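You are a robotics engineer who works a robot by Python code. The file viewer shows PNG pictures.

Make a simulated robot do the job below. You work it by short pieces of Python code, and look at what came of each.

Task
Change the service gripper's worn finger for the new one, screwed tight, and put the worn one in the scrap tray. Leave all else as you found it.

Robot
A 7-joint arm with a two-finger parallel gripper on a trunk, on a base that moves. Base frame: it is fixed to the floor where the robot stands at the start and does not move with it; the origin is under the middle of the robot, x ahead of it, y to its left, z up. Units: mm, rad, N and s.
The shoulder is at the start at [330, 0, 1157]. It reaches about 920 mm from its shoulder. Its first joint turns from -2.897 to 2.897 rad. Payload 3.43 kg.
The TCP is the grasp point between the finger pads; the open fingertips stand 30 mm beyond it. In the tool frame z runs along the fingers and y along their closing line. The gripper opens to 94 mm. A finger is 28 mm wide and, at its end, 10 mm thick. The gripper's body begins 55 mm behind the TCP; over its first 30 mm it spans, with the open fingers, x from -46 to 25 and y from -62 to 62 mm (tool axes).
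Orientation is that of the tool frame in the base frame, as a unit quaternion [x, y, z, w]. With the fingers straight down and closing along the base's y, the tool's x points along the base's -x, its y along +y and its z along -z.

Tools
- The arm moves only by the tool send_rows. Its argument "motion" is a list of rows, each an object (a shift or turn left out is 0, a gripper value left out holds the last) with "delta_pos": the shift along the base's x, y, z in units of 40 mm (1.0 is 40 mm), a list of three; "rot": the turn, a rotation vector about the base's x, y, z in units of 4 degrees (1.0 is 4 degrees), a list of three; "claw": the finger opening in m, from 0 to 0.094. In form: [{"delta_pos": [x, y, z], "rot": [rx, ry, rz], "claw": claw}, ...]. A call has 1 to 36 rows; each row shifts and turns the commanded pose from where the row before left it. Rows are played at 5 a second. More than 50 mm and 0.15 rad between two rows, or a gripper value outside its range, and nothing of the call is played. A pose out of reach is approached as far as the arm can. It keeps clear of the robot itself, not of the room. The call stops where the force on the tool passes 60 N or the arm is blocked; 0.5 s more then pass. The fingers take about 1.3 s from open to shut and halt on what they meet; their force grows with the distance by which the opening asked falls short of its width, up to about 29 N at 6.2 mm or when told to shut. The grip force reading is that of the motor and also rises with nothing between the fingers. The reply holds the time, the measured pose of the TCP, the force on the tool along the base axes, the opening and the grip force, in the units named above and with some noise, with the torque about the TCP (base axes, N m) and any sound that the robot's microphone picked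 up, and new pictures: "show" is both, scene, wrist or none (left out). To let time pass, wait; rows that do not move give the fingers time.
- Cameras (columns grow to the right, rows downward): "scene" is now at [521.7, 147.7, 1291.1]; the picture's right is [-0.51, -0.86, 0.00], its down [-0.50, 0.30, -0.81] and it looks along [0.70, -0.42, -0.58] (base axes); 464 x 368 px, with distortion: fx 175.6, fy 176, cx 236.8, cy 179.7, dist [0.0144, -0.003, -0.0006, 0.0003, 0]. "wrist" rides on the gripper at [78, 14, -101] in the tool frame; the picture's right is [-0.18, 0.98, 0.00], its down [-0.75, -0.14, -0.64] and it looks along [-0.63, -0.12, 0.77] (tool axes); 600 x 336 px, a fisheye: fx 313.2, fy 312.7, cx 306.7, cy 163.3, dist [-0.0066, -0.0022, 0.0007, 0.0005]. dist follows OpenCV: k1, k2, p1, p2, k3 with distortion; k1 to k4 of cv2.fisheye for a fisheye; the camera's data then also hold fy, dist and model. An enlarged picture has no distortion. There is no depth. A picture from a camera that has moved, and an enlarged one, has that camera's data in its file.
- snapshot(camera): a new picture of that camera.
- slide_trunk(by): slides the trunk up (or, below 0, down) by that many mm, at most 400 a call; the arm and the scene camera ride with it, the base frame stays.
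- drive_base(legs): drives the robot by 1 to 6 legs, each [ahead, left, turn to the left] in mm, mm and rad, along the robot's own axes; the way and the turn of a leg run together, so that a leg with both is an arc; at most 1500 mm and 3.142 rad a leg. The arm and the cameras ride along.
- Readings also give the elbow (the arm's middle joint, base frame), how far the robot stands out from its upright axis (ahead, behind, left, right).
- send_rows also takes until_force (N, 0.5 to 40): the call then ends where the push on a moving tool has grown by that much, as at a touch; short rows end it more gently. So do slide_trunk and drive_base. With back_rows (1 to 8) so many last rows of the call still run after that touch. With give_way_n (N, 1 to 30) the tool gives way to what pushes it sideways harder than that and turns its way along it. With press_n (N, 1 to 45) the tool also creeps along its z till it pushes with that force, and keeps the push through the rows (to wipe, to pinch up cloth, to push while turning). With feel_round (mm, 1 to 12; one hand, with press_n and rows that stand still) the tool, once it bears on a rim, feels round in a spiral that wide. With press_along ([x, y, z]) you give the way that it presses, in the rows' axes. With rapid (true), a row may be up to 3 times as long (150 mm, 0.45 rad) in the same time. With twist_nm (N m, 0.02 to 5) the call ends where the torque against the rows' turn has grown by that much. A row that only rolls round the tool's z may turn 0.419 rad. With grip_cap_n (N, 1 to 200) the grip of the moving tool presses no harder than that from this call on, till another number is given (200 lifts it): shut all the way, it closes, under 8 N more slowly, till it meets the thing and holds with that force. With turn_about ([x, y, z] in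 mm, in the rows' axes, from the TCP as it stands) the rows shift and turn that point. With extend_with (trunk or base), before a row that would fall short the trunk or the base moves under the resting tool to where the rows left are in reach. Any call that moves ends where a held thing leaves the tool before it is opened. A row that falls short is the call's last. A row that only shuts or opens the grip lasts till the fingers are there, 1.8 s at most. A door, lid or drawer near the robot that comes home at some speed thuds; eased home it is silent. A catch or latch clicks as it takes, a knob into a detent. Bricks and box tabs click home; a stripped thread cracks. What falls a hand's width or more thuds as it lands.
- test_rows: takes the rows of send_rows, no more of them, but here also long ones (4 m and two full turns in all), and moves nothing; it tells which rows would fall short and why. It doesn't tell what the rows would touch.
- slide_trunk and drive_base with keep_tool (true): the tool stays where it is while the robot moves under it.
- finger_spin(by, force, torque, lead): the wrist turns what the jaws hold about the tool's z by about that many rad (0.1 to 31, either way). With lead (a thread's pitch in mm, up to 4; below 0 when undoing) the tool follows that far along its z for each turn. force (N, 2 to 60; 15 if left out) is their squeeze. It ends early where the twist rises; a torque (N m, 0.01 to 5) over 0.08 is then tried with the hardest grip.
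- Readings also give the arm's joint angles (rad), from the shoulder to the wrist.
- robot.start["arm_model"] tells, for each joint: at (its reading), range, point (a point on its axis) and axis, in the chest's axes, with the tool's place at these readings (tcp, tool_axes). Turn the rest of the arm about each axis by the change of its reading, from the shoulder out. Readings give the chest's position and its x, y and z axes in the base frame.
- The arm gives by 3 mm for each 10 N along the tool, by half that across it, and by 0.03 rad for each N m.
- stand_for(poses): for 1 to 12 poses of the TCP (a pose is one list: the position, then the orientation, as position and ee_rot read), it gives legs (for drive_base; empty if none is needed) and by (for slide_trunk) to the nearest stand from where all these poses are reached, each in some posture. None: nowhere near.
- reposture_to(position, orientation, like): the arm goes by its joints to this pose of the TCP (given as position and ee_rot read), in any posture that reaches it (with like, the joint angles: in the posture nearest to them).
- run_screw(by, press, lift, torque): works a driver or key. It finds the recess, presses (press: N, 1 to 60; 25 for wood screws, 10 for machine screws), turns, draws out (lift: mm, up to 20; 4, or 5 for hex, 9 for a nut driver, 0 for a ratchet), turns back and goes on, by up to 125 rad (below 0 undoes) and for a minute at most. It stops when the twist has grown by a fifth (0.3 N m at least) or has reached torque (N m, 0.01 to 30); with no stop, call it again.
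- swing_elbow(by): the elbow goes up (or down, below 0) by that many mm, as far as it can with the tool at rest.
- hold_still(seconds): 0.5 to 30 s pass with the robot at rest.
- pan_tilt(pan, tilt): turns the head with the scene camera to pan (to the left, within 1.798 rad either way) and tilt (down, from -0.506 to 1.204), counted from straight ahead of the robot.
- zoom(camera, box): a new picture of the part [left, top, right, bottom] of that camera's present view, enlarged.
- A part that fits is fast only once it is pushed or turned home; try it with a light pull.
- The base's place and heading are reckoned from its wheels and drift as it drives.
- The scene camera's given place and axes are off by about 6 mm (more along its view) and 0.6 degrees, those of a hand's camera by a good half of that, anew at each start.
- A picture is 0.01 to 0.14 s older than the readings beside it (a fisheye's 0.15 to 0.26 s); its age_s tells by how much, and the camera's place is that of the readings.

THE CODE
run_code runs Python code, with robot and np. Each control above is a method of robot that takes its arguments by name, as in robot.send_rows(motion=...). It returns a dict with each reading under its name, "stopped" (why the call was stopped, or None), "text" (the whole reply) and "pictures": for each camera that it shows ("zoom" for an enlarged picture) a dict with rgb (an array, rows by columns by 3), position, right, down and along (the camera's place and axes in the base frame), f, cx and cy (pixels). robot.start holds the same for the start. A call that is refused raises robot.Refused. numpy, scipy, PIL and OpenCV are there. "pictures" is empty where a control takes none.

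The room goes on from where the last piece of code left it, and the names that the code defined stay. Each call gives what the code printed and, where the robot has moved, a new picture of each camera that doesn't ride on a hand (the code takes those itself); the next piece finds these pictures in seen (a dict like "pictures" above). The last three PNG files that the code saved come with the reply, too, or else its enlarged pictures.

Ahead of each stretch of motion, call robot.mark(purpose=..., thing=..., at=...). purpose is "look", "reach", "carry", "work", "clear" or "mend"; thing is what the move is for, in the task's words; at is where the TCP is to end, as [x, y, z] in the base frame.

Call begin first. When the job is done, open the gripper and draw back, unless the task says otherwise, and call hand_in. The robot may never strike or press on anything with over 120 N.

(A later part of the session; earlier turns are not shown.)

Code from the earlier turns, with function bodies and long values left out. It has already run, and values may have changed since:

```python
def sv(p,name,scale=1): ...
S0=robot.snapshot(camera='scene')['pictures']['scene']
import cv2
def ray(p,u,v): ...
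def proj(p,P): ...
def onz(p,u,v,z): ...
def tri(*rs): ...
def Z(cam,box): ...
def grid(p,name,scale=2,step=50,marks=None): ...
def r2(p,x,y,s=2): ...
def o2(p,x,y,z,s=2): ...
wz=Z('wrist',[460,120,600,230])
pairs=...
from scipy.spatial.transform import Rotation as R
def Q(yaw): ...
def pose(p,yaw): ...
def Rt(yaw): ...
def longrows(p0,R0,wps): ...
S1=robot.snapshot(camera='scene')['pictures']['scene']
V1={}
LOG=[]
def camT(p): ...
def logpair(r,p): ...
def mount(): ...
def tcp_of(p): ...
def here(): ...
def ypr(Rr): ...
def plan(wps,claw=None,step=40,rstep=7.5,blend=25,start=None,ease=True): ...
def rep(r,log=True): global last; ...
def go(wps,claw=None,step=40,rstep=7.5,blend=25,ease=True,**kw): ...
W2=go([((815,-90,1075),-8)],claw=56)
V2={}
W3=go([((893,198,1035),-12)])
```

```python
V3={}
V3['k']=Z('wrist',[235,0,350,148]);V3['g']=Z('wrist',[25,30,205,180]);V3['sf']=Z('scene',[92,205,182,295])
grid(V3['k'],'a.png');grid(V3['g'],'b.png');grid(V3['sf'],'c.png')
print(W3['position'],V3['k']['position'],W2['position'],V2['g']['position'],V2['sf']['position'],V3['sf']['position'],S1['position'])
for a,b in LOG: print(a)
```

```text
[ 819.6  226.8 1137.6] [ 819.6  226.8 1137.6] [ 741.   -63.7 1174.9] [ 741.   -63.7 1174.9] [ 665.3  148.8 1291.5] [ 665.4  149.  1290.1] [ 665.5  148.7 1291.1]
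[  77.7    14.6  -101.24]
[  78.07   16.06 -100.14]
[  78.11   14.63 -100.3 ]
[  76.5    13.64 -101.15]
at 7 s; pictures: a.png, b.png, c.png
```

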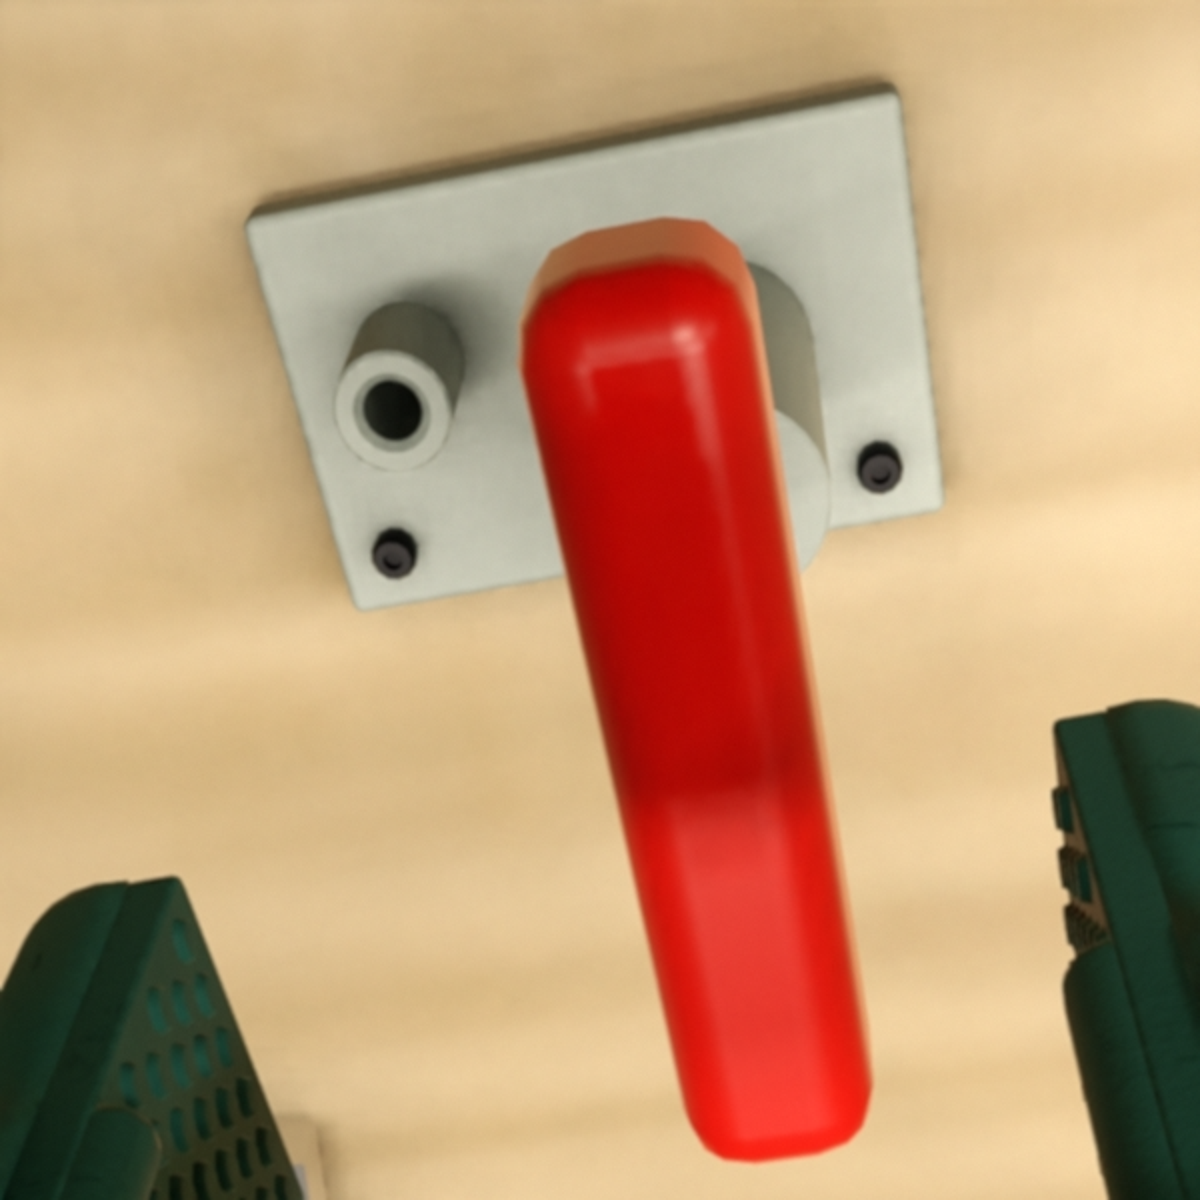

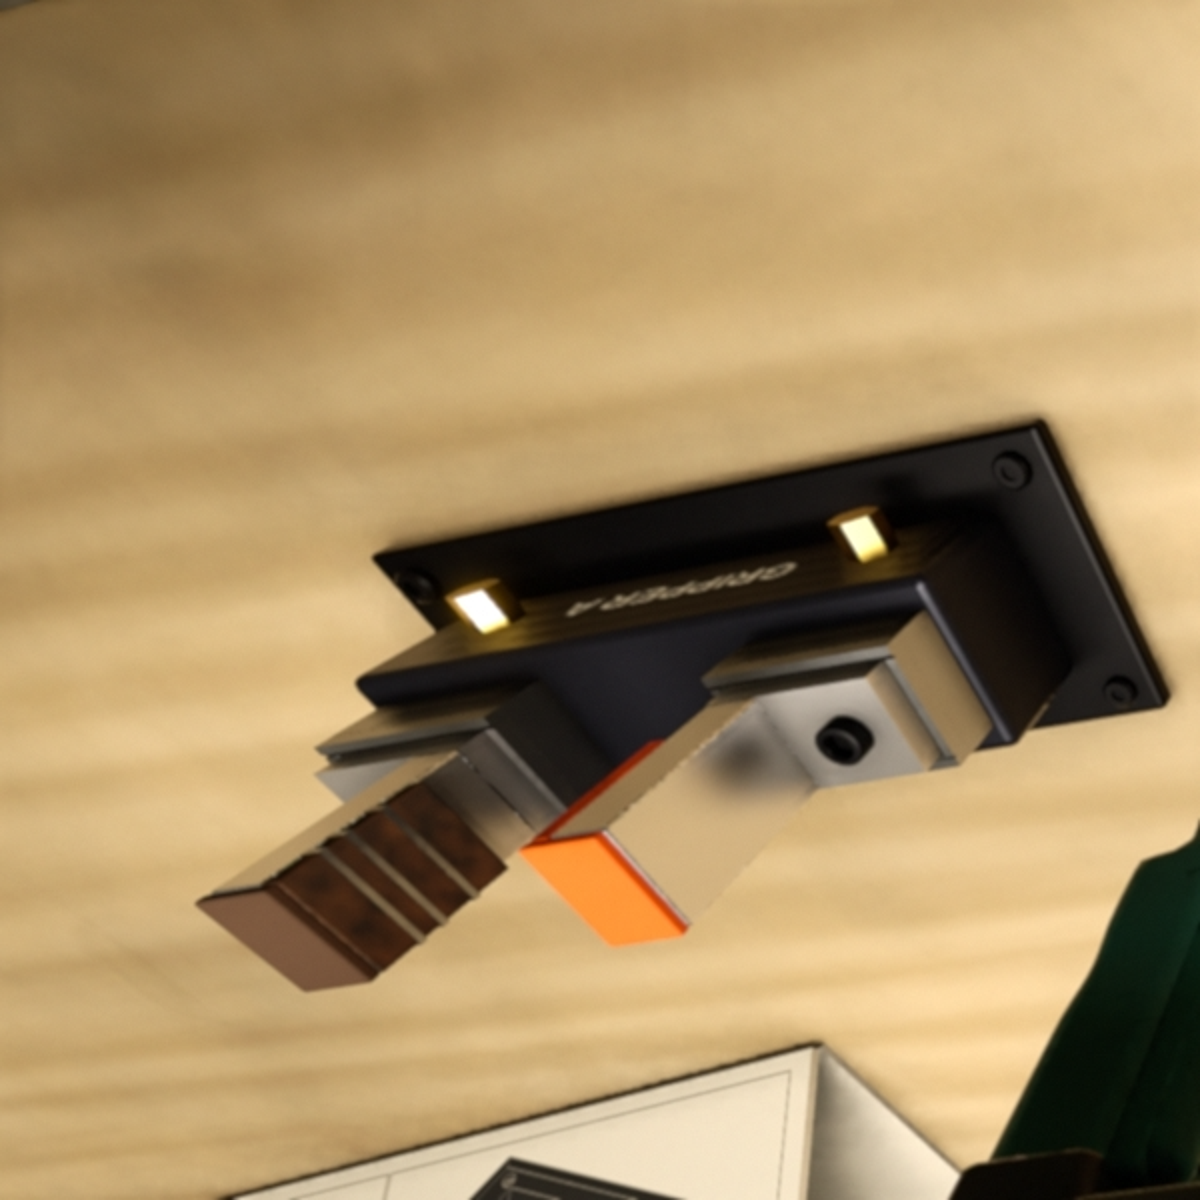

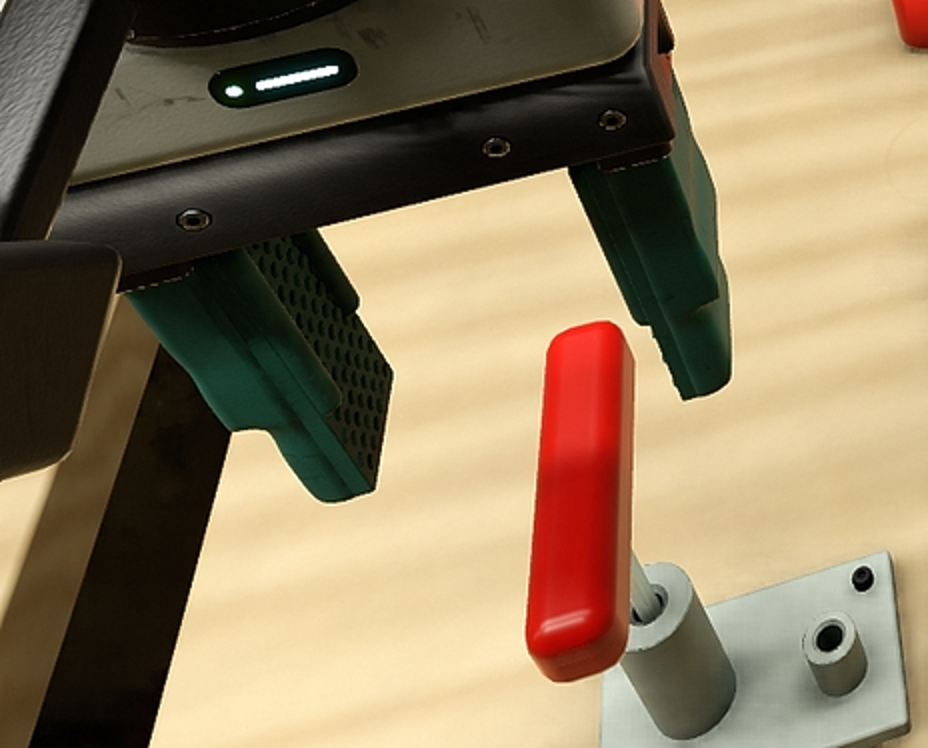

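```python
g=Z('scene',[212,212,298,286])
f=lambda p: cv2.cvtColor(p['rgb'].astype(np.uint8),cv2.COLOR_RGB2GRAY).astype(np.float32)
print(cv2.phaseCorrelate(f(g),f(V1['grip'])),proj(g,[852,-30,920]),proj(V1['grip'],[852,-30,920]))
np.set_printoptions(precision=4,suppress=True)
for p in (S0,S1,V2['sf'],g): print(p['position'],p['right'],p['along'])
np.set_printoptions(precision=2,suppress=True)
from scipy.optimize import least_squares
OBS=[]
def add(view,cam,p,d):
    for k,(x,y) in d.items(): OBS.append((view,cam,p,k,x,y))
add('w0','w',wz,{k:a for k,(a,p,b) in pairs.items()})
for k,(a,p,b) in pairs.items(): add('s0','s',p,{k:b})
add('s1','s',V1['key'],dict(post=(609,448),sNR=(711,558),sNL=(311,695),sFR=(685,337),sb1=(652,370)))
add('s1','s',V1['grip'],dict(screw=(681,201),screwL=(234,332),wNR=(674,128),wNL=(613,146),wFR=(626,52),wFL=(567,68),oNR=(384,209),oNL=(313,229),oFR=(347,127),oFL=(281,145),bNL=(142,714),bNR=(842,467),bFL=(66,420),b1=(170,655),b2=(797,441),b3=(106,426)))
add('w1','w',V1['w'],dict(post=(1008,522),screw=(330,635),wNR=(528,685),wNL=(587,688),wFR=(474,763),wFL=(531,764),oNR=(798,692),oNL=(857,694),oFR=(731,769),oFL=(787,771),nNR=(572,921),nNL=(627,931),nFR=(541,952),nFL=(595,961),nhole=(527,806),bNL=(719,417),bNR=(129,399),sNR=(944,437),sNL=(1183,446),sFR=(826,580),b2=(156,433),b4=(71,610),b1=(685,448),fNR=(302,586),fFR=(262,660)))
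add('w2','w',V2['g'],dict(oNR=(918,757),oNL=(1039,749),oFR=(891,921),oFL=(1001,911),wFR=(391,968),bNL=(1081,292),bNR=(31,418),b2=(83,468),b4=(122,784),b1=(1029,355),screwL=(999,688)))
add('w2','w',V2['w'],dict(screw=(424,612),wNR=(768,735),wNL=(1090,706),fNR=(220,400),fFR=(254,779)))
add('w2','w',V2['s'],dict(post=(297,592),tube=(607,639),sNR=(196,485),sNL=(580,441),sFR=(111,717),sb1=(164,687)))
add('w2','w',V2['n'],dict(nhole=(526,423),nNR=(586,903),nNL=(862,917),nFR=(511,1052),nFL=(777,1065)))
add('w3','w',V3['k'],dict(post=(393,411),sNR=(247,221),sNL=(898,91),sFR=(357,610),sb1=(394,557)))
add('w3','w',V3['g'],dict(screwL=(840,745),wNR=(196,904),wNL=(262,889),wFR=(305,992),wFL=(372,981),oNR=(521,851),oNL=(599,835),oFR=(612,946),oFL=(686,933),bNL=(1037,427),bNR=(373,557),bFL=(1161,706),b1=(1009,473),b3=(1117,693)))
add('s3','s',V3['sf'],dict(post=(829,636),sFR=(889,551),sNR=(908,722),sb1=(863,576)))
# own finger tips: name T+xsign+ysign ; width 56
add('w3','w',V3['k'],{'T++':(1055,721),'T+-':(179,877)})
add('w2','w',V2['f'],{'T++':(897,334),'T+-':(305,437),'T--':(390,657)})
add('s2','s',V2['sf'],{'T+-':(597,567),'T--':(487,468),'T++':(318,664)})
add('s3','s',V3['sf'],{'T++':(374,490),'T-+':(393,372),'T+-':(683,400)})
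WV={'w2':W2,'w3':W3,'s2':W2,'s3':W3}
WID={'w2':56,'w3':56,'s2':56,'s3':56}
def corr(p,e):
    cp,cr=camT(p);M=(cr*R.from_rotvec(e[3:6]/1000)).as_matrix()
    q=dict(p);q['position']=cp+cr.apply(e[:3]);q['right'],q['down'],q['along']=M[:,0],M[:,1],M[:,2];return q
def BA(sp=0.4,sr=0.6,verbose=True):
    global EW,ES,PT,EV,TIP
    names=sorted({o[3] for o in OBS if o[3][0]!='T'});views=sorted({o[0] for o in OBS})
    names=[n for n in names if len({o[0] for o in OBS if o[3]==n})>1]
    P0=[tri(*[r2(o[2],o[4],o[5]) for o in OBS if o[3]==n])[0] for n in names]
    x0=np.concatenate([np.zeros(15),[14,0.5,30],np.zeros(6*len(views)),np.ravel(P0)])
    groups={}
    for o in OBS:
        if o[3] in names or o[3][0]=='T': groups.setdefault((o[0],o[1]),[]).append(o)
    pre={}
    for (v,c),os in groups.items():
        cp,cr=camT(os[0][2]);D=np.array([cr.inv().apply(r2(o[2],o[4],o[5])[1]) for o in os]);sg=np.array([0.8/o[2]['f']+0.0003 for o in os])
        pre[(v,c)]=(cp,cr.as_matrix(),D,sg,tcp_of(WV[v]) if v in WV else None)
    def res(x,show=False):
        ew,es,od,tp=x[:6],x[6:12],x[12:15],x[15:18];ev=x[18:18+6*len(views)].reshape(-1,6);P=x[18+6*len(views):].reshape(-1,3)
        out=[ew[:3]/3,ew[3:]/6,es[:3]/6,es[3:]/10,od/[5,3,5],(tp-[14,.5,30])/[.7,.7,.5],(ev/([sp]*3+[sr]*3)).ravel()]
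        for (v,c),os in groups.items():
            cp,M,D,sg,T=pre[(v,c)];e=(ew if c=='w' else es)+ev[views.index(v)]
            X=[]
            for o in os:
                n=o[3]
                if n[0]=='T':
                    sx=1 if n[1]=='+' else -1;sy=1 if n[2]=='+' else -1
                    X.append(T[0]+T[1].apply([sx*tp[0],sy*(WID[v]/2+tp[1]),tp[2]]))
                else: X.append(P[names.index(n)])
            X=np.array(X)
            if v in('w0','s0'): X=R.from_rotvec([0,0,od[2]/1000]).apply(X)+[od[0],od[1],0]
            C=R.from_rotvec(e[3:]/1000).inv().apply((X-cp)@M-e[:3])
            if c=='w':
                m=np.array([o[3][0]=='T' for o in os])
                if m.any(): C[m]=R.from_rotvec(ew[3:]/1000).inv().apply((X[m]-cp)@M-ew[:3])
            d=np.linalg.norm(C,axis=1)[:,None];rr=(C/d-D)
            if show: print(v,{o[3]:round(float(np.linalg.norm(a)),2) for o,a in zip(os,rr*d)},ev[views.index(v)])
            out.append((rr/sg[:,None]).ravel())
        return np.concatenate(out)
    s=least_squares(res,x0,loss='soft_l1',f_scale=2);x=s.x
    sd=np.sqrt(np.diag(np.linalg.inv(s.jac.T@s.jac)))
    EW,ES,TIP=x[:6],x[6:12],x[15:18];PT=dict(zip(names,x[18+6*len(views):].reshape(-1,3)));EV=dict(zip(views,x[18:18+6*len(views)].reshape(-1,6)))
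    print('cost',s.cost,'EW',EW,sd[:6],'ES',ES,'odo',x[12:15],'tip',TIP)
    if verbose:
        res(x,True)
        for n in names: print(n,PT[n])
BA()
```

```text
((-0.18277755737915413, 1.7949896557504132), 1.015397174665663) [[265.29 165.82]] [[264.85 167.54]]
[ 521.7  147.7 1291.1] [-0.5101 -0.8601  0.    ] [ 0.7    -0.4152 -0.581 ]
[ 665.5  148.7 1291.1] [-0.509  -0.8608  0.    ] [ 0.7006 -0.4142 -0.581 ]
[ 665.3  148.8 1291.5] [-0.509  -0.8608  0.0001] [ 0.7006 -0.4143 -0.581 ]
[ 665.4  149.  1290.1] [-0.5089 -0.8608  0.0002] [ 0.7006 -0.4142 -0.581 ]
cost 43.785529693585175 EW [ 3.78 -0.8   0.74  2.29  2.35  8.24] [0.22 0.58 0.94 3.01 1.28 1.28] ES [-0.2   6.25 -2.2  -7.08  7.97 11.88] odo [-4.53 -3.11  1.82] tip [13.55  0.62 29.94]
w0 {'post': 0.55, 'tube': 0.93, 'screw': 1.08, 'wNR': 1.28, 'wNL': 0.59, 'wFR': 0.49, 'wFL': 0.57, 'oNR': 0.62, 'oNL': 0.48, 'oFR': 0.17, 'oFL': 0.89, 'nNR': 0.95, 'nNL': 0.3, 'nFR': 0.72, 'nFL': 0.37, 'bNL': 0.04, 'bNR': 0.93, 'nhole': 0.56, 'sNR': 0.4, 'sNL': 0.01, 'sFR': 0.69} [ 0.17  0.15 -0.03 -0.21  0.01  0.23]
s0 {'post': 0.13, 'tube': 0.23, 'screw': 0.2, 'wNR': 0.07, 'wNL': 0.42, 'wFR': 0.16, 'wFL': 0.2, 'oNR': 0.12, 'oNL': 0.29, 'oFR': 0.21, 'oFL': 0.14, 'nNR': 0.27, 'nNL': 0.34, 'nFR': 0.45, 'nFL': 0.77, 'bNL': 0.53, 'bNR': 0.35, 'nhole': 0.43, 'sNR': 0.48, 'sNL': 0.62, 'sFR': 0.24} [ 0.14 -0.03 -0.06  0.01  0.16 -0.17]
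s1 {'post': 0.07, 'sNR': 0.22, 'sNL': 0.12, 'sFR': 0.15, 'sb1': 0.08, 'screw': 0.25, 'screwL': 0.56, 'wNR': 0.1, 'wNL': 0.39, 'wFR': 0.18, 'wFL': 0.25, 'oNR': 0.24, 'oNL': 0.27, 'oFR': 0.23, 'oFL': 0.19, 'bNL': 0.43, 'bNR': 0.58, 'bFL': 0.14, 'b1': 0.24, 'b2': 0.06, 'b3': 0.12} [-0.24 -0.03  0.11  0.07 -0.22  0.07]
w1 {'post': 0.53, 'screw': 0.47, 'wNR': 0.24, 'wNL': 0.59, 'wFR': 0.39, 'wFL': 0.25, 'oNR': 0.24, 'oNL': 0.31, 'oFR': 0.18, 'oFL': 0.23, 'nNR': 0.07, 'nNL': 0.11, 'nFR': 0.66, 'nFL': 1.32, 'nhole': 0.69, 'bNL': 0.46, 'bNR': 0.35, 'sNR': 0.72, 'sNL': 0.42, 'sFR': 0.55, 'b2': 0.68, 'b4': 0.56, 'b1': 0.32, 'fNR': 0.22, 'fFR': 0.08} [-0.24 -0.54  0.16  0.32 -0.58 -0.04]
w2 {'oNR': 0.36, 'oNL': 0.2, 'oFR': 0.11, 'oFL': 0.13, 'wFR': 0.18, 'bNL': 0.12, 'bNR': 0.77, 'b2': 0.17, 'b4': 0.17, 'b1': 0.01, 'screwL': 0.31, 'screw': 0.04, 'wNR': 0.08, 'wNL': 0.12, 'fNR': 0.01, 'fFR': 0.01, 'post': 0.43, 'tube': 0.26, 'sNR': 0.32, 'sNL': 1.03, 'sFR': 0.12, 'sb1': 0.27, 'nhole': 0.14, 'nNR': 0.08, 'nNL': 0.03, 'nFR': 0.12, 'nFL': 0.15, 'T++': 0.22, 'T+-': 0.15, 'T--': 0.14} [ 0.04  1.84 -0.25 -0.24  0.71 -0.55]
w3 {'post': 0.06, 'sNR': 0.1, 'sNL': 0.32, 'sFR': 0.17, 'sb1': 0.06, 'screwL': 0.1, 'wNR': 0.82, 'wNL': 0.44, 'wFR': 0.46, 'wFL': 0.31, 'oNR': 0.55, 'oNL': 0.33, 'oFR': 0.22, 'oFL': 0.32, 'bNL': 0.24, 'bNR': 0.57, 'bFL': 0.13, 'b1': 0.21, 'b3': 0.11, 'T++': 0.08, 'T+-': 0.11} [-0.26 -0.57  0.11  0.17 -0.23  0.56]
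s3 {'post': 0.3, 'sFR': 0.38, 'sNR': 0.12, 'sb1': 0.16, 'T++': 0.21, 'T-+': 0.08, 'T+-': 0.33} [-0.09 -0.16  0.06  0.1  -0.09  0.11]
s2 {'T+-': 0.26, 'T--': 0.19, 'T++': 0.22} [ 0.19  0.25 -0.12 -0.2   0.18  0.03]
b1 [851.25  68.74 852.17]
b2 [813.87 -96.38 851.38]
b3 [910.7   55.74 853.11]
b4 [ 873.79 -110.26  850.72]
bFL [919.58  63.25 850.41]
bNL [845.6   79.62 847.01]
bNR [ 804.11 -103.73  845.67]
fFR [858.55 -90.48 918.31]
fNR [835.96 -85.18 917.02]
nFL [1027.53   75.2   905.  ]
nFR [1017.23   53.15  906.14]
nNL [1012.46   80.71  905.34]
nNR [1003.56   59.28  905.07]
nhole [994.79  76.43 852.23]
oFL [883.64  18.09 969.89]
oFR [879.92   3.1  970.34]
oNL [861.08  23.38 969.38]
oNR [857.21   8.01 969.6 ]
post [887.67 163.53 868.39]
sFR [913.71 141.81 848.08]
sNL [883.41 229.3  848.19]
sNR [866.36 152.47 847.28]
sb1 [908.48 150.64 851.23]
screw [849.93 -77.18 922.66]
screwL [875.15  35.84 923.51]
tube [902.47 199.98 900.46]
wFL [867.99 -49.95 969.84]
wFR [864.6  -64.87 969.77]
wNL [845.35 -44.71 969.51]
wNR [841.95 -59.95 969.18]
at 7 s; pictures: 071_zoom.png
```

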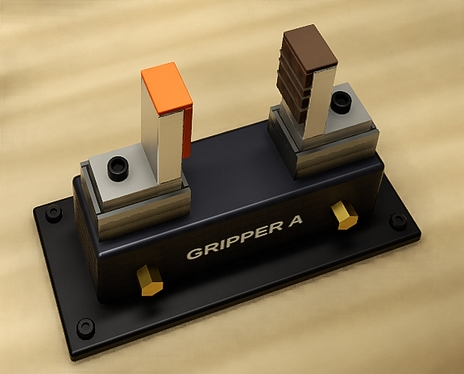

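```python
BA(sp=0.05,sr=0.1)
for p in (V2['g'],V2['s'],V2['n'],V2['w'],V2['f'],V3['k'],V3['g']): print({k:v for k,v in p.items() if k!='rgb'})
print(r2(V2['g'],260,769)[1]*1000,r2(V2['w'],424,612)[1]*1000,r2(V2['f'],767,270)[1]*1000)
```

```text
cost 122.60445718651724 EW [ 3.88 -0.05  0.76  6.86  1.28 10.04] [0.14 0.46 0.74 1.93 0.58 0.72] ES [-1.85  5.33 -2.3  -9.92 12.68 13.23] odo [-4.46 -3.08  1.36] tip [13.49  0.66 29.93]
w0 {'post': 1.0, 'tube': 1.18, 'screw': 1.41, 'wNR': 1.84, 'wNL': 1.21, 'wFR': 0.66, 'wFL': 0.06, 'oNR': 1.17, 'oNL': 0.56, 'oFR': 0.5, 'oFL': 0.3, 'nNR': 0.96, 'nNL': 0.57, 'nFR': 1.03, 'nFL': 0.78, 'bNL': 0.65, 'bNR': 1.52, 'nhole': 0.11, 'sNR': 1.09, 'sNL': 0.73, 'sFR': 0.91} [ 0.02  0.02 -0.02 -0.05  0.06  0.04]
s0 {'post': 0.09, 'tube': 0.44, 'screw': 0.28, 'wNR': 0.19, 'wNL': 0.37, 'wFR': 0.29, 'wFL': 0.42, 'oNR': 0.32, 'oNL': 0.48, 'oFR': 0.17, 'oFL': 0.2, 'nNR': 0.32, 'nNL': 0.05, 'nFR': 0.31, 'nFL': 0.95, 'bNL': 0.59, 'bNR': 0.25, 'nhole': 0.62, 'sNR': 0.52, 'sNL': 0.77, 'sFR': 0.31} [ 0.02 -0.   -0.    0.    0.04 -0.01]
s1 {'post': 0.13, 'sNR': 0.29, 'sNL': 0.36, 'sFR': 0.26, 'sb1': 0.11, 'screw': 0.19, 'screwL': 0.53, 'wNR': 0.16, 'wNL': 0.44, 'wFR': 0.42, 'wFL': 0.56, 'oNR': 0.2, 'oNL': 0.23, 'oFR': 0.32, 'oFL': 0.26, 'bNL': 0.41, 'bNR': 0.76, 'bFL': 0.23, 'b1': 0.19, 'b2': 0.27, 'b3': 0.01} [-0.03  0.    0.   -0.   -0.04  0.01]
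w1 {'post': 0.96, 'screw': 1.6, 'wNR': 1.37, 'wNL': 1.53, 'wFR': 1.42, 'wFL': 1.13, 'oNR': 1.15, 'oNL': 1.09, 'oFR': 0.9, 'oFL': 1.15, 'nNR': 1.06, 'nNL': 1.0, 'nFR': 0.99, 'nFL': 1.53, 'nhole': 1.15, 'bNL': 0.44, 'bNR': 1.26, 'sNR': 0.98, 'sNL': 0.46, 'sFR': 1.23, 'b2': 1.62, 'b4': 1.51, 'b1': 0.53, 'fNR': 1.27, 'fFR': 1.18} [-0.02 -0.1   0.01  0.13 -0.06 -0.12]
w2 {'oNR': 0.6, 'oNL': 0.35, 'oFR': 0.26, 'oFL': 0.2, 'wFR': 0.4, 'bNL': 0.31, 'bNR': 0.99, 'b2': 0.27, 'b4': 0.39, 'b1': 0.29, 'screwL': 0.6, 'screw': 0.09, 'wNR': 0.15, 'wNL': 0.08, 'fNR': 0.06, 'fFR': 0.06, 'post': 0.26, 'tube': 0.25, 'sNR': 0.22, 'sNL': 0.79, 'sFR': 0.36, 'sb1': 0.21, 'nhole': 0.18, 'nNR': 0.08, 'nNL': 0.05, 'nFR': 0.08, 'nFL': 0.15, 'T++': 0.28, 'T+-': 0.22, 'T--': 0.15} [ 0.01  1.09  0.02 -0.13  0.02  0.03]
w3 {'post': 0.03, 'sNR': 0.16, 'sNL': 0.38, 'sFR': 0.31, 'sb1': 0.06, 'screwL': 0.46, 'wNR': 1.58, 'wNL': 0.77, 'wFR': 1.14, 'wFL': 0.68, 'oNR': 1.09, 'oNL': 0.28, 'oFR': 0.75, 'oFL': 0.38, 'bNL': 0.44, 'bNR': 1.09, 'bFL': 0.22, 'b1': 0.31, 'b3': 0.01, 'T++': 0.12, 'T+-': 0.17} [-0.02 -0.06 -0.01  0.05 -0.03  0.04]
s3 {'post': 0.26, 'sFR': 0.47, 'sNR': 0.12, 'sb1': 0.19, 'T++': 0.41, 'T-+': 0.18, 'T+-': 0.42} [ 0.  0.  0. -0.  0. -0.]
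s2 {'T+-': 0.34, 'T--': 0.14, 'T++': 0.28} [ 0.    0.   -0.   -0.    0.01 -0.  ]
b1 [850.56  68.89 852.16]
b2 [812.39 -95.98 851.85]
b3 [910.63  55.25 851.78]
b4 [ 872.21 -110.    850.9 ]
bFL [919.59  62.73 848.96]
bNL [844.96  79.8  846.81]
bNR [ 802.87 -103.43  845.56]
fFR [857.17 -90.28 918.46]
fNR [834.65 -84.93 917.32]
nFL [1026.66   74.68  904.12]
nFR [1016.3    52.68  905.29]
nNL [1011.6    80.23  904.54]
nNR [1002.63   58.84  904.31]
nhole [993.67  76.05 851.66]
oFL [883.29  17.96 969.49]
oFR [879.51   2.98 969.93]
oNL [860.74  23.3  969.09]
oNR [856.82   7.96 969.28]
post [887.58 163.66 867.95]
sFR [913.52 141.86 847.49]
sNL [883.42 229.62 847.77]
sNR [866.08 152.67 846.95]
sb1 [908.39 150.69 850.51]
screw [848.84 -77.04 922.39]
screwL [874.68  35.75 923.17]
tube [902.33 199.96 899.99]
wFL [867.6  -50.07 969.44]
wFR [863.94 -64.92 969.34]
wNL [844.61 -44.67 969.2 ]
wNR [841.16 -59.88 968.85]
{'position': array([ 741. ,  -63.7, 1174.9]), 'right': array([ 0.32,  0.95, -0.  ]), 'down': array([ 0.73, -0.25,  0.64]), 'along': array([ 0.61, -0.21, -0.77]), 'f': 810.0, 'cx': 76.2, 'cy': 631.8, 'age_s': 0.176}
{'position': array([ 741. ,  -63.7, 1174.9]), 'right': array([ 0.32,  0.95, -0.  ]), 'down': array([ 0.73, -0.25,  0.64]), 'along': array([ 0.61, -0.21, -0.77]), 'f': 647.8, 'cx': -450.6, 'cy': 641.6, 'age_s': 0.176}
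{'position': array([ 741. ,  -63.7, 1174.9]), 'right': array([ 0.32,  0.95, -0.  ]), 'down': array([ 0.73, -0.25,  0.64]), 'along': array([ 0.61, -0.21, -0.77]), 'f': 2069.3, 'cx': -899.8, 'cy': 539.2, 'age_s': 0.176}
{'position': array([ 741. ,  -63.7, 1174.9]), 'right': array([ 0.32,  0.95, -0.  ]), 'down': array([ 0.73, -0.25,  0.64]), 'along': array([ 0.61, -0.21, -0.77]), 'f': 2212.4, 'cx': 64.6, 'cy': 980.4, 'age_s': 0.176}
{'position': array([ 741. ,  -63.7, 1174.9]), 'right': array([ 0.32,  0.95, -0.  ]), 'down': array([ 0.73, -0.25,  0.64]), 'along': array([ 0.61, -0.21, -0.77]), 'f': 746.9, 'cx': 333.5, 'cy': 363.6, 'age_s': 0.176}
{'position': array([ 819.6,  226.8, 1137.6]), 'right': array([0.38, 0.93, 0.  ]), 'down': array([ 0.71, -0.29,  0.65]), 'along': array([ 0.6 , -0.24, -0.76]), 'f': 1111.8, 'cx': 357.9, 'cy': 654.4, 'age_s': 0.172}
{'position': array([ 819.6,  226.8, 1137.6]), 'right': array([0.38, 0.93, 0.  ]), 'down': array([ 0.71, -0.29,  0.65]), 'along': array([ 0.6 , -0.24, -0.76]), 'f': 556.1, 'cx': 787.4, 'cy': 465.5, 'age_s': 0.172}
[ 387.39  -66.6  -919.51] [ 388.04  -66.41 -919.25] [ 386.9   -65.95 -919.76]
at 7 s; pictures: none, as the robot has not moved
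```

```python
k0=Z('wrist',[235,0,350,148])
W3b=rep(robot.hold_still(seconds=0.5))
k=Z('wrist',[235,0,350,148])
for q in (k0,k):
    print(cv2.phaseCorrelate(f(V3['k'])[20:330,100:500],f(q)[20:330,100:500]),proj(q,PT['post'])-proj(V3['k'],PT['post']),q['position'])
```

```text
clock: 7.3 | position: [892.4, 197.8, 1037.0] | ft_force: [0.2, 1.0, 0.5] | mean force: [0.14, -0.25, -0.07] | ft_torque: [0.02, -0.02, 0.01] | width: 56.0 | gripper_force: 0.0 | joint angles: [0.496, 1.866, -1.517, 2.114, 1.845, -1.466, 1.817] | chest position: [473.8, 0.6, 1156.4]
  stopped: None  tcp [ 893.01  196.71 1037.3 ] ypr [-11.61  -0.35  -0.06]
((-0.014704229397665358, -0.013535821016546379), 1.0392755374908447) [[0. 0.]] [ 819.6  226.8 1137.6]
((-3.403642828009737, -1.1104679712501593), 1.0522755161523818) [[ 0.66 -0.46]] [ 819.5  226.6 1137.6]
at 7 s; pictures: scene, 072_zoom.png, 075_zoom.png
```

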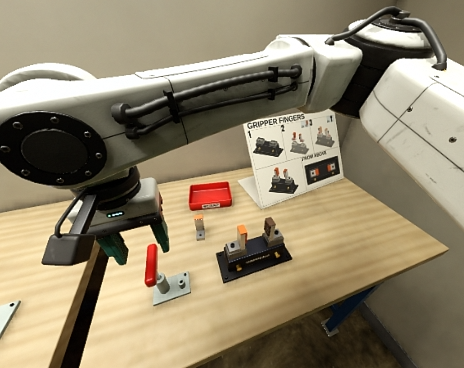

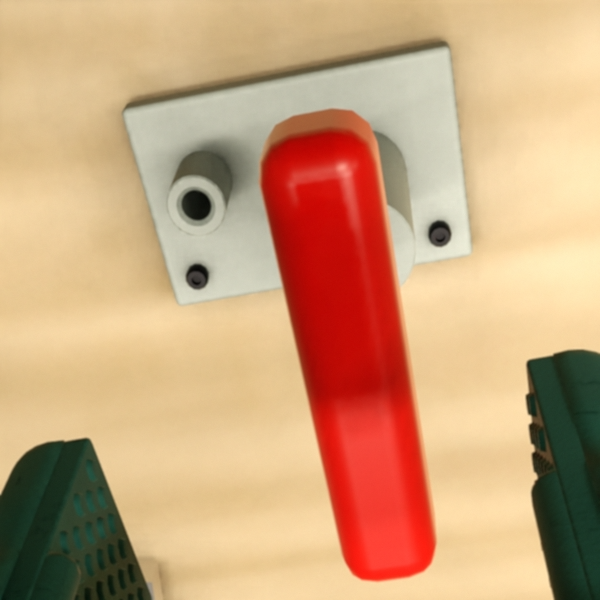

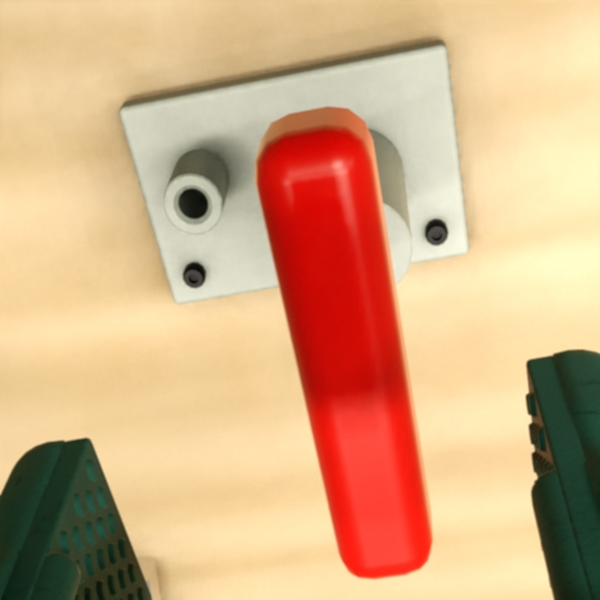

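```python
def track(p0,p1,d,win=31):
    pts=np.array([[(x+.5)/2-.5,(y+.5)/2-.5] for x,y in d.values()],np.float32)
    n,st_,_=cv2.calcOpticalFlowPyrLK(f(p0).astype(np.uint8),f(p1).astype(np.uint8),pts,None,winSize=(win,win),maxLevel=1)
    return {k:((a[0]+.5)*2-.5,(a[1]+.5)*2-.5) for k,a in zip(d,n)}
V3b={'k':k,'g':Z('wrist',[25,30,205,180])}
for n in 'kg':
    d={o[3]:(o[4],o[5]) for o in OBS if o[2] is V3[n] and o[3][0]!='T'}
    add('w3b','w',V3b[n],track(V3[n],V3b[n],d))
LOOSE={'w1','w2','w3'}
LEVEL=[['b1','b2','b3','b4'],['fFR','fNR'],['nFL','nFR','nNL','nNR'],['oFL','oFR','oNL','oNR','wFL','wFR','wNL','wNR'],['screw','screwL'],['sFR','sNL','sNR']]
def BA(verbose=True):
    global EW,ES,PT,EV,TIP
    names=sorted({o[3] for o in OBS if o[3][0]!='T'});views=sorted({o[0] for o in OBS})
    names=[n for n in names if len({o[0] for o in OBS if o[3]==n})>1]
    P0=[tri(*[r2(o[2],o[4],o[5]) for o in OBS if o[3]==n])[0] for n in names]
    x0=np.concatenate([np.zeros(15),[14,0.5,30],np.zeros(6*len(views)),np.ravel(P0)])
    groups={}
    for o in OBS:
        if o[3] in names or o[3][0]=='T': groups.setdefault((o[0],o[1]),[]).append(o)
    pre={};SG=np.array([[1.5]*3+[3]*3 if v in LOOSE else [.12]*3+[.2]*3 for v in views])
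    for (v,c),os in groups.items():
        cp,cr=camT(os[0][2]);D=np.array([cr.inv().apply(r2(o[2],o[4],o[5])[1]) for o in os]);sg=np.array([(0.8/o[2]['f']+0.0002)*(2 if o[3][:2] in('bN','bF','sN','sF') else 1) for o in os])
        pre[(v,c)]=(cp,cr.as_matrix(),D,sg,tcp_of(WV[v]) if v in WV else None)
    def res(x,show=False):
        ew,es,od,tp=x[:6],x[6:12],x[12:15],x[15:18];ev=x[18:18+6*len(views)].reshape(-1,6);P=x[18+6*len(views):].reshape(-1,3)
        out=[ew[:3]/3,ew[3:]/6,es[:3]/6,es[3:]/10,od/[5,3,5],(tp-[13.7,.6,29.9])/[.5,.5,.3],(ev/SG).ravel()]
        for L in LEVEL:
            z=np.array([P[names.index(n),2] for n in L if n in names]);out.append((z-z.mean())/.2)
        for (v,c),os in groups.items():
            cp,M,D,sg,T=pre[(v,c)];e=(ew if c=='w' else es)+ev[views.index(v)]
            X=[]
            for o in os:
                n=o[3]
                if n[0]=='T':
                    sx=1 if n[1]=='+' else -1;sy=1 if n[2]=='+' else -1
                    X.append(T[0]+T[1].apply([sx*tp[0],sy*(WID[v]/2+tp[1]),tp[2]]))
                else: X.append(P[names.index(n)])
            X=np.array(X)
            if v in('w0','s0'): X=R.from_rotvec([0,0,od[2]/1000]).apply(X)+[od[0],od[1],0]
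            C=R.from_rotvec(e[3:]/1000).inv().apply((X-cp)@M-e[:3])
            if c=='w':
                m=np.array([o[3][0]=='T' for o in os])
                if m.any(): C[m]=R.from_rotvec(ew[3:]/1000).inv().apply((X[m]-cp)@M-ew[:3])
            d=np.linalg.norm(C,axis=1)[:,None];rr=(C/d-D)
            if show:
                e_=np.linalg.norm(rr*d,axis=1);print(v,'rms %.2f worst %s %.2f'%(np.sqrt((e_**2).mean()),os[e_.argmax()][3],e_.max()),ev[views.index(v)])
            out.append((rr/sg[:,None]).ravel())
        return np.concatenate(out)
    s=least_squares(res,x0,loss='soft_l1',f_scale=2);x=s.x
    sd=np.sqrt(np.diag(np.linalg.inv(s.jac.T@s.jac)))
    EW,ES,TIP=x[:6],x[6:12],x[15:18];PT=dict(zip(names,x[18+6*len(views):].reshape(-1,3)));EV=dict(zip(views,x[18:18+6*len(views)].reshape(-1,6)))
    print('cost',s.cost,'EW',EW,sd[:6],'ES',ES,'odo',x[12:15],'tip',TIP)
    if verbose:
        res(x,True)
        print('; '.join(n+str(PT[n]) for n in names))
BA()
def CW(p,v=None): return corr(p,EW+(EV[v] if v else 0))
def CS(p,v=None): return corr(p,ES+(EV[v] if v else 0))
# handle fit: rounded box silhouettes
def redcont(p,seed):
    a=p['rgb'].astype(float);m=((a[...,0]>1.55*a[...,1])&(a[...,0]>1.9*a[...,2])&(a[...,0]>50)).astype(np.uint8)
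    cs,_=cv2.findContours(m,cv2.RETR_EXTERNAL,cv2.CHAIN_APPROX_NONE)
    c=[c for c in cs if cv2.pointPolygonTest(c,(seed[0]/2,seed[1]/2),False)>=0][0]
    mm=np.zeros_like(m);cv2.fillConvexPoly(mm,cv2.convexHull(c),1)
    c=cv2.findContours(mm,cv2.RETR_EXTERNAL,cv2.CHAIN_APPROX_NONE)[0][0][:,0]
    h,w=m.shape;c=c[(c[:,0]>2)&(c[:,0]<w-3)&(c[:,1]>2)&(c[:,1]<h-3)]
    return c[::max(1,len(c)//80)]
def fitbox(views,x0):
    O=[];D=[]
    for p,c in views:
        for u,v in c: o,d=ray(p,u,v);O.append(o);D.append(d)
    O=np.array(O);D=np.array(D)
    def res(x):
        Rr=R.from_euler('zyx',x[3:6],degrees=True).inv();o=Rr.apply(O-x[:3]);d=Rr.apply(D);h=x[6:9]/2-x[9]
        t=-(o*d).sum(1)
        for i in range(60):
            q=np.clip(o+d*t[:,None],-h,h);t=((q-o)*d).sum(1)
        return np.linalg.norm(o+d*t[:,None]-q,axis=1)-x[9]
    s=least_squares(res,x0,loss='soft_l1',f_scale=.3);print('box',s.x,'rms',np.sqrt((s.fun**2).mean()));return s.x
HB=fitbox([(CW(V3b['k']),redcont(V3b['k'],(680,600))),(CS(V1['key']),redcont(V1['key'],(290,250))),(CW(V2['s'],'w2'),redcont(V2['s'],(900,700)))],np.array([902,200,960,-12,0,0,84,20,20,5.]))
```

```text
cost 41.321947355703585 EW [ 3.95 -0.84  0.89  3.4   2.24 10.05] [0.18 0.51 0.74 2.86 1.   0.99] ES [-0.98  6.46 -2.6  -6.87 10.08 11.82] odo [-4.14 -1.95  0.88] tip [13.49  0.58 29.88]
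w0 rms 0.74 worst wNR 1.34 [ 0.01 -0.    0.   -0.   -0.01  0.  ]
s0 rms 0.40 worst nFL 0.75 [ 0.   -0.01 -0.    0.01  0.01 -0.01]
s1 rms 0.36 worst bNR 0.66 [-0.   -0.03  0.01  0.03 -0.01 -0.03]
w1 rms 0.40 worst nFL 0.83 [-0.4  -1.4   0.3   0.87 -1.29  0.87]
w2 rms 0.25 worst bNR 0.63 [-1.03  2.03 -0.23  0.07  2.06 -2.84]
w3 rms 0.29 worst sFR 0.74 [-0.67 -0.34  0.41  0.68 -1.06  0.3 ]
s3 rms 0.29 worst T+- 0.53 [-0.02 -0.04  0.    0.03 -0.01  0.02]
s2 rms 0.35 worst T-- 0.46 [ 0.01  0.08 -0.02 -0.08  0.02  0.02]
w3b rms 0.43 worst sFR 1.31 [ 0.02 -0.03 -0.    0.01  0.01  0.04]
b1[850.91  68.42 851.64]; b2[813.22 -96.77 851.6 ]; b3[910.72  54.95 851.63]; b4[ 872.83 -110.62  851.59]; bFL[919.34  62.79 849.82]; bNL[845.25  79.32 846.66]; bNR[ 803.63 -104.14  845.36]; fFR[858.45 -91.03 917.53]; fNR[835.37 -85.67 917.48]; nFL[1026.96   74.81  904.84]; nFR[1017.77   53.22  904.88]; nNL[1012.21   80.5   904.85]; nNR[1003.07   58.92  904.84]; nhole[994.28  76.12 851.94]; oFL[883.49  17.71 969.27]; oFR[879.89   2.62 969.43]; oNL[860.74  23.01 969.14]; oNR[857.06   7.57 969.22]; post[887.44 163.29 868.05]; sFR[912.89 141.5  847.57]; sNL[883.19 229.02 847.57]; sNR[866.   152.42 847.52]; sb1[908.18 150.42 850.96]; screw[849.46 -77.67 922.67]; screwL[874.98  35.47 922.75]; tube[901.89 199.63 900.37]; wFL[867.82 -50.48 969.27]; wFR[864.42 -65.43 969.27]; wNL[845.06 -45.24 969.21]; wNR[841.59 -60.49 969.09]
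box [899.6  198.65 959.95 -12.67  -0.61   0.91  79.39  17.1   22.86   5.78] rms 0.31774223904046106
at 7 s; pictures: 077_zoom.png
```

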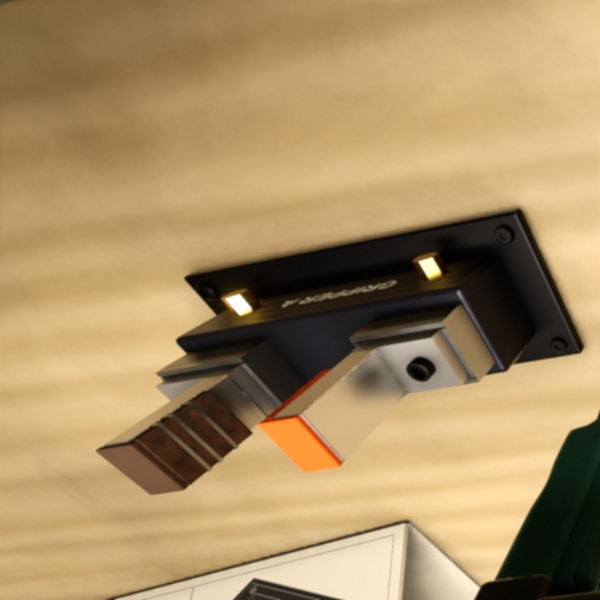

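```python
ax=[[PT['tube'][0],PT['tube'][1],z] for z in range(850,975,10)]
grid(CW(V2['s'],'w2'),'a.png',marks=ax);grid(CS(V1['key']),'b.png',marks=ax);grid(CW(V3b['k']),'c.png',marks=ax)
```

```text
at 7 s; pictures: a.png, b.png, c.png
```

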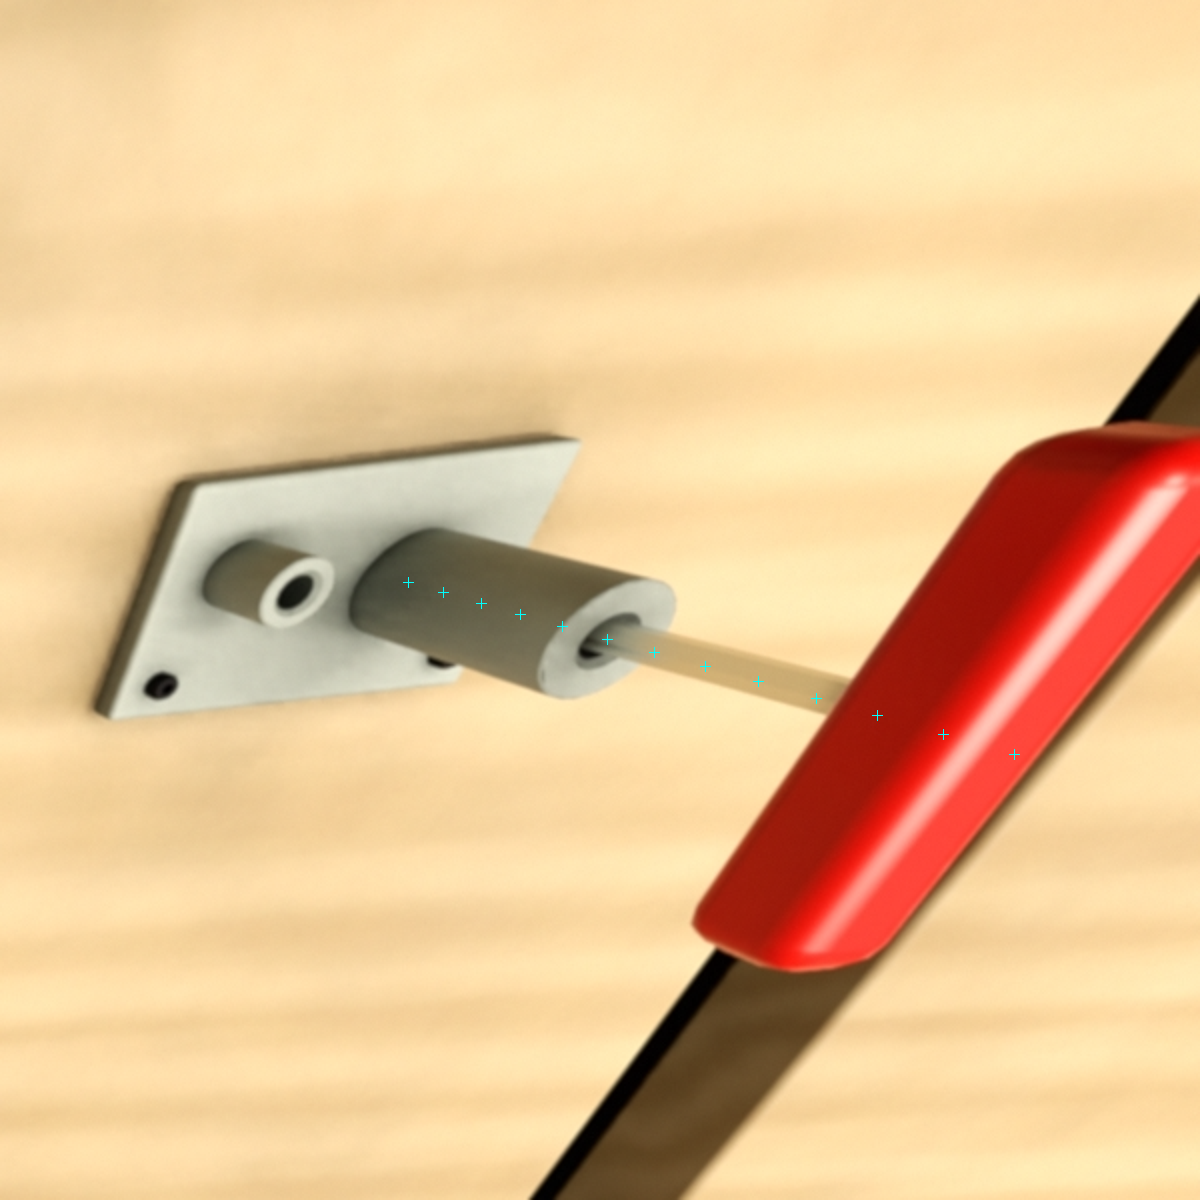

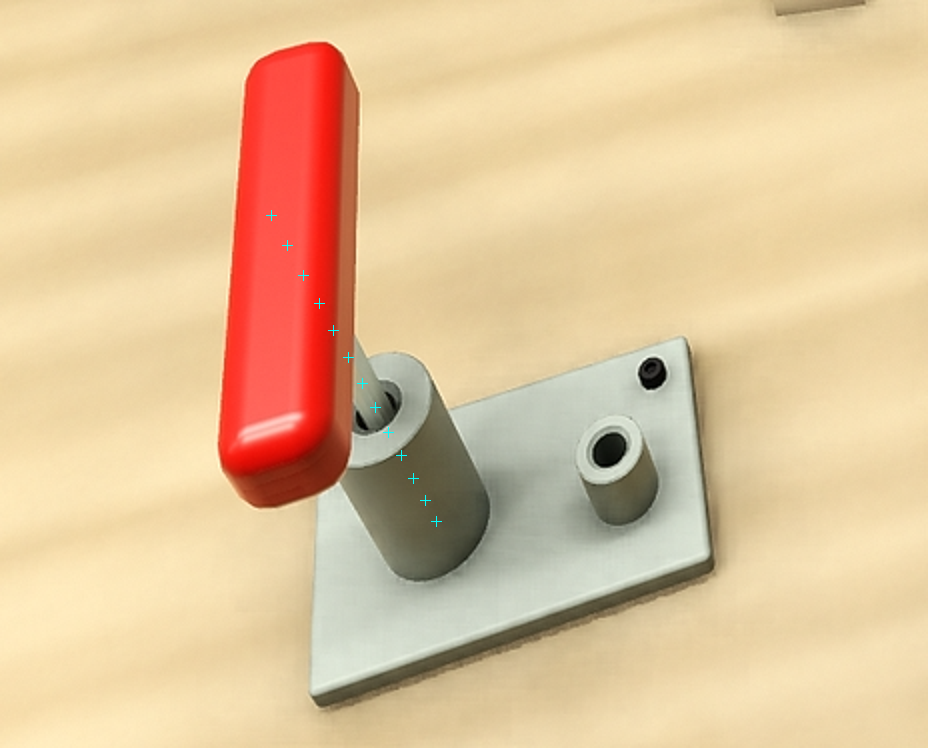

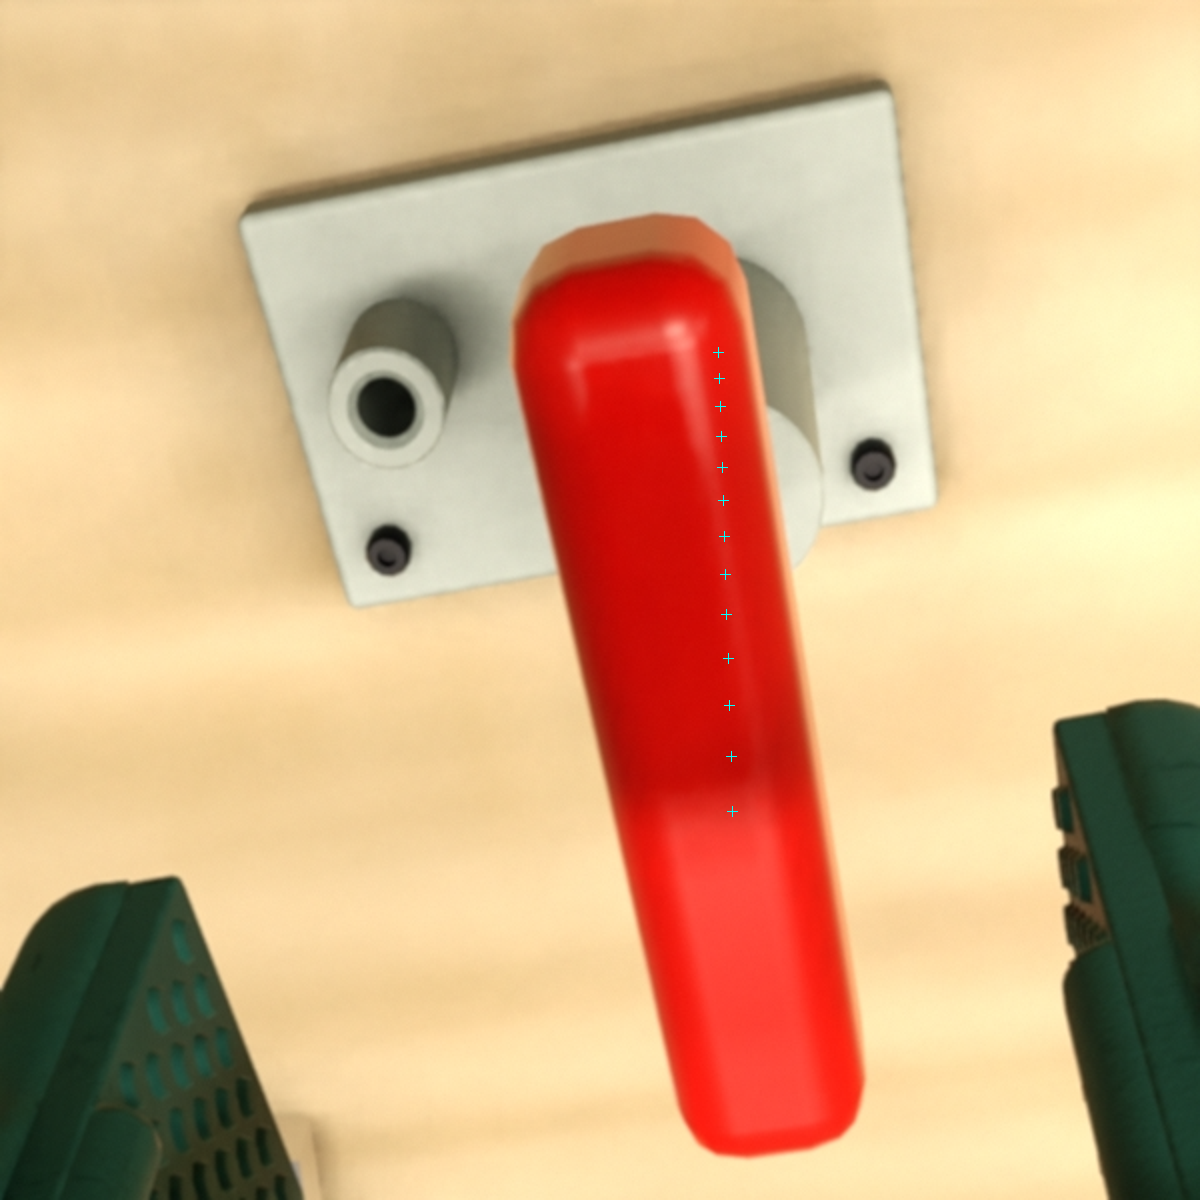

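```python
def RT(yaw,py=0,rx=0): return R.from_euler('zyx',[yaw,py,rx],degrees=True)*R.from_quat([0,1,0,0])
def go(wps,claw=None,step=40,rstep=7.5,blend=25,ease=True,settle=1,**kw):
    rows=plan(wps,claw,step,rstep,blend,ease=ease)+[{} for i in range(settle)]
    t=robot.test_rows(motion=rows)
    if 'every row' not in t['text']: print('NOT MOVED',t['text']);return None
    return rep(robot.send_rows(motion=rows,**kw))
KG=np.array([899.9,198.8,960]);KR=RT(-12.7,-1.0,0.7)
robot.mark(purpose='reach',thing='hex key',at=list(KG))
W4=go([((KG[0]-.5,KG[1]-.3,1000),KR),(KG,KR)],claw=40,step=25)
V4={'k':Z('wrist',[200,20,420,240]),'s':Z('scene',[115,215,205,305])}
grid(V4['k'],'a.png');grid(V4['s'],'b.png')
```

```text
clock: 8.9 | position: [899.9, 199.4, 956.8] | ft_force: [0.6, -0.2, 0.0] | ft_torque: [0.0, 0.0, 0.0] | width: 40.3 | gripper_force: 0.0 | joint angles: [0.478, 1.749, -1.679, 2.131, 1.653, -1.37, 1.862] | joints allow a turn about the tool's z of: [1.047, -4.887] | chest position: [473.4, 1.1, 1156.9]
  stopped: None  tcp [899.72 199.97 956.63] ypr [-12.84  -0.7    0.95]
at 9 s; pictures: scene, a.png, b.png
```

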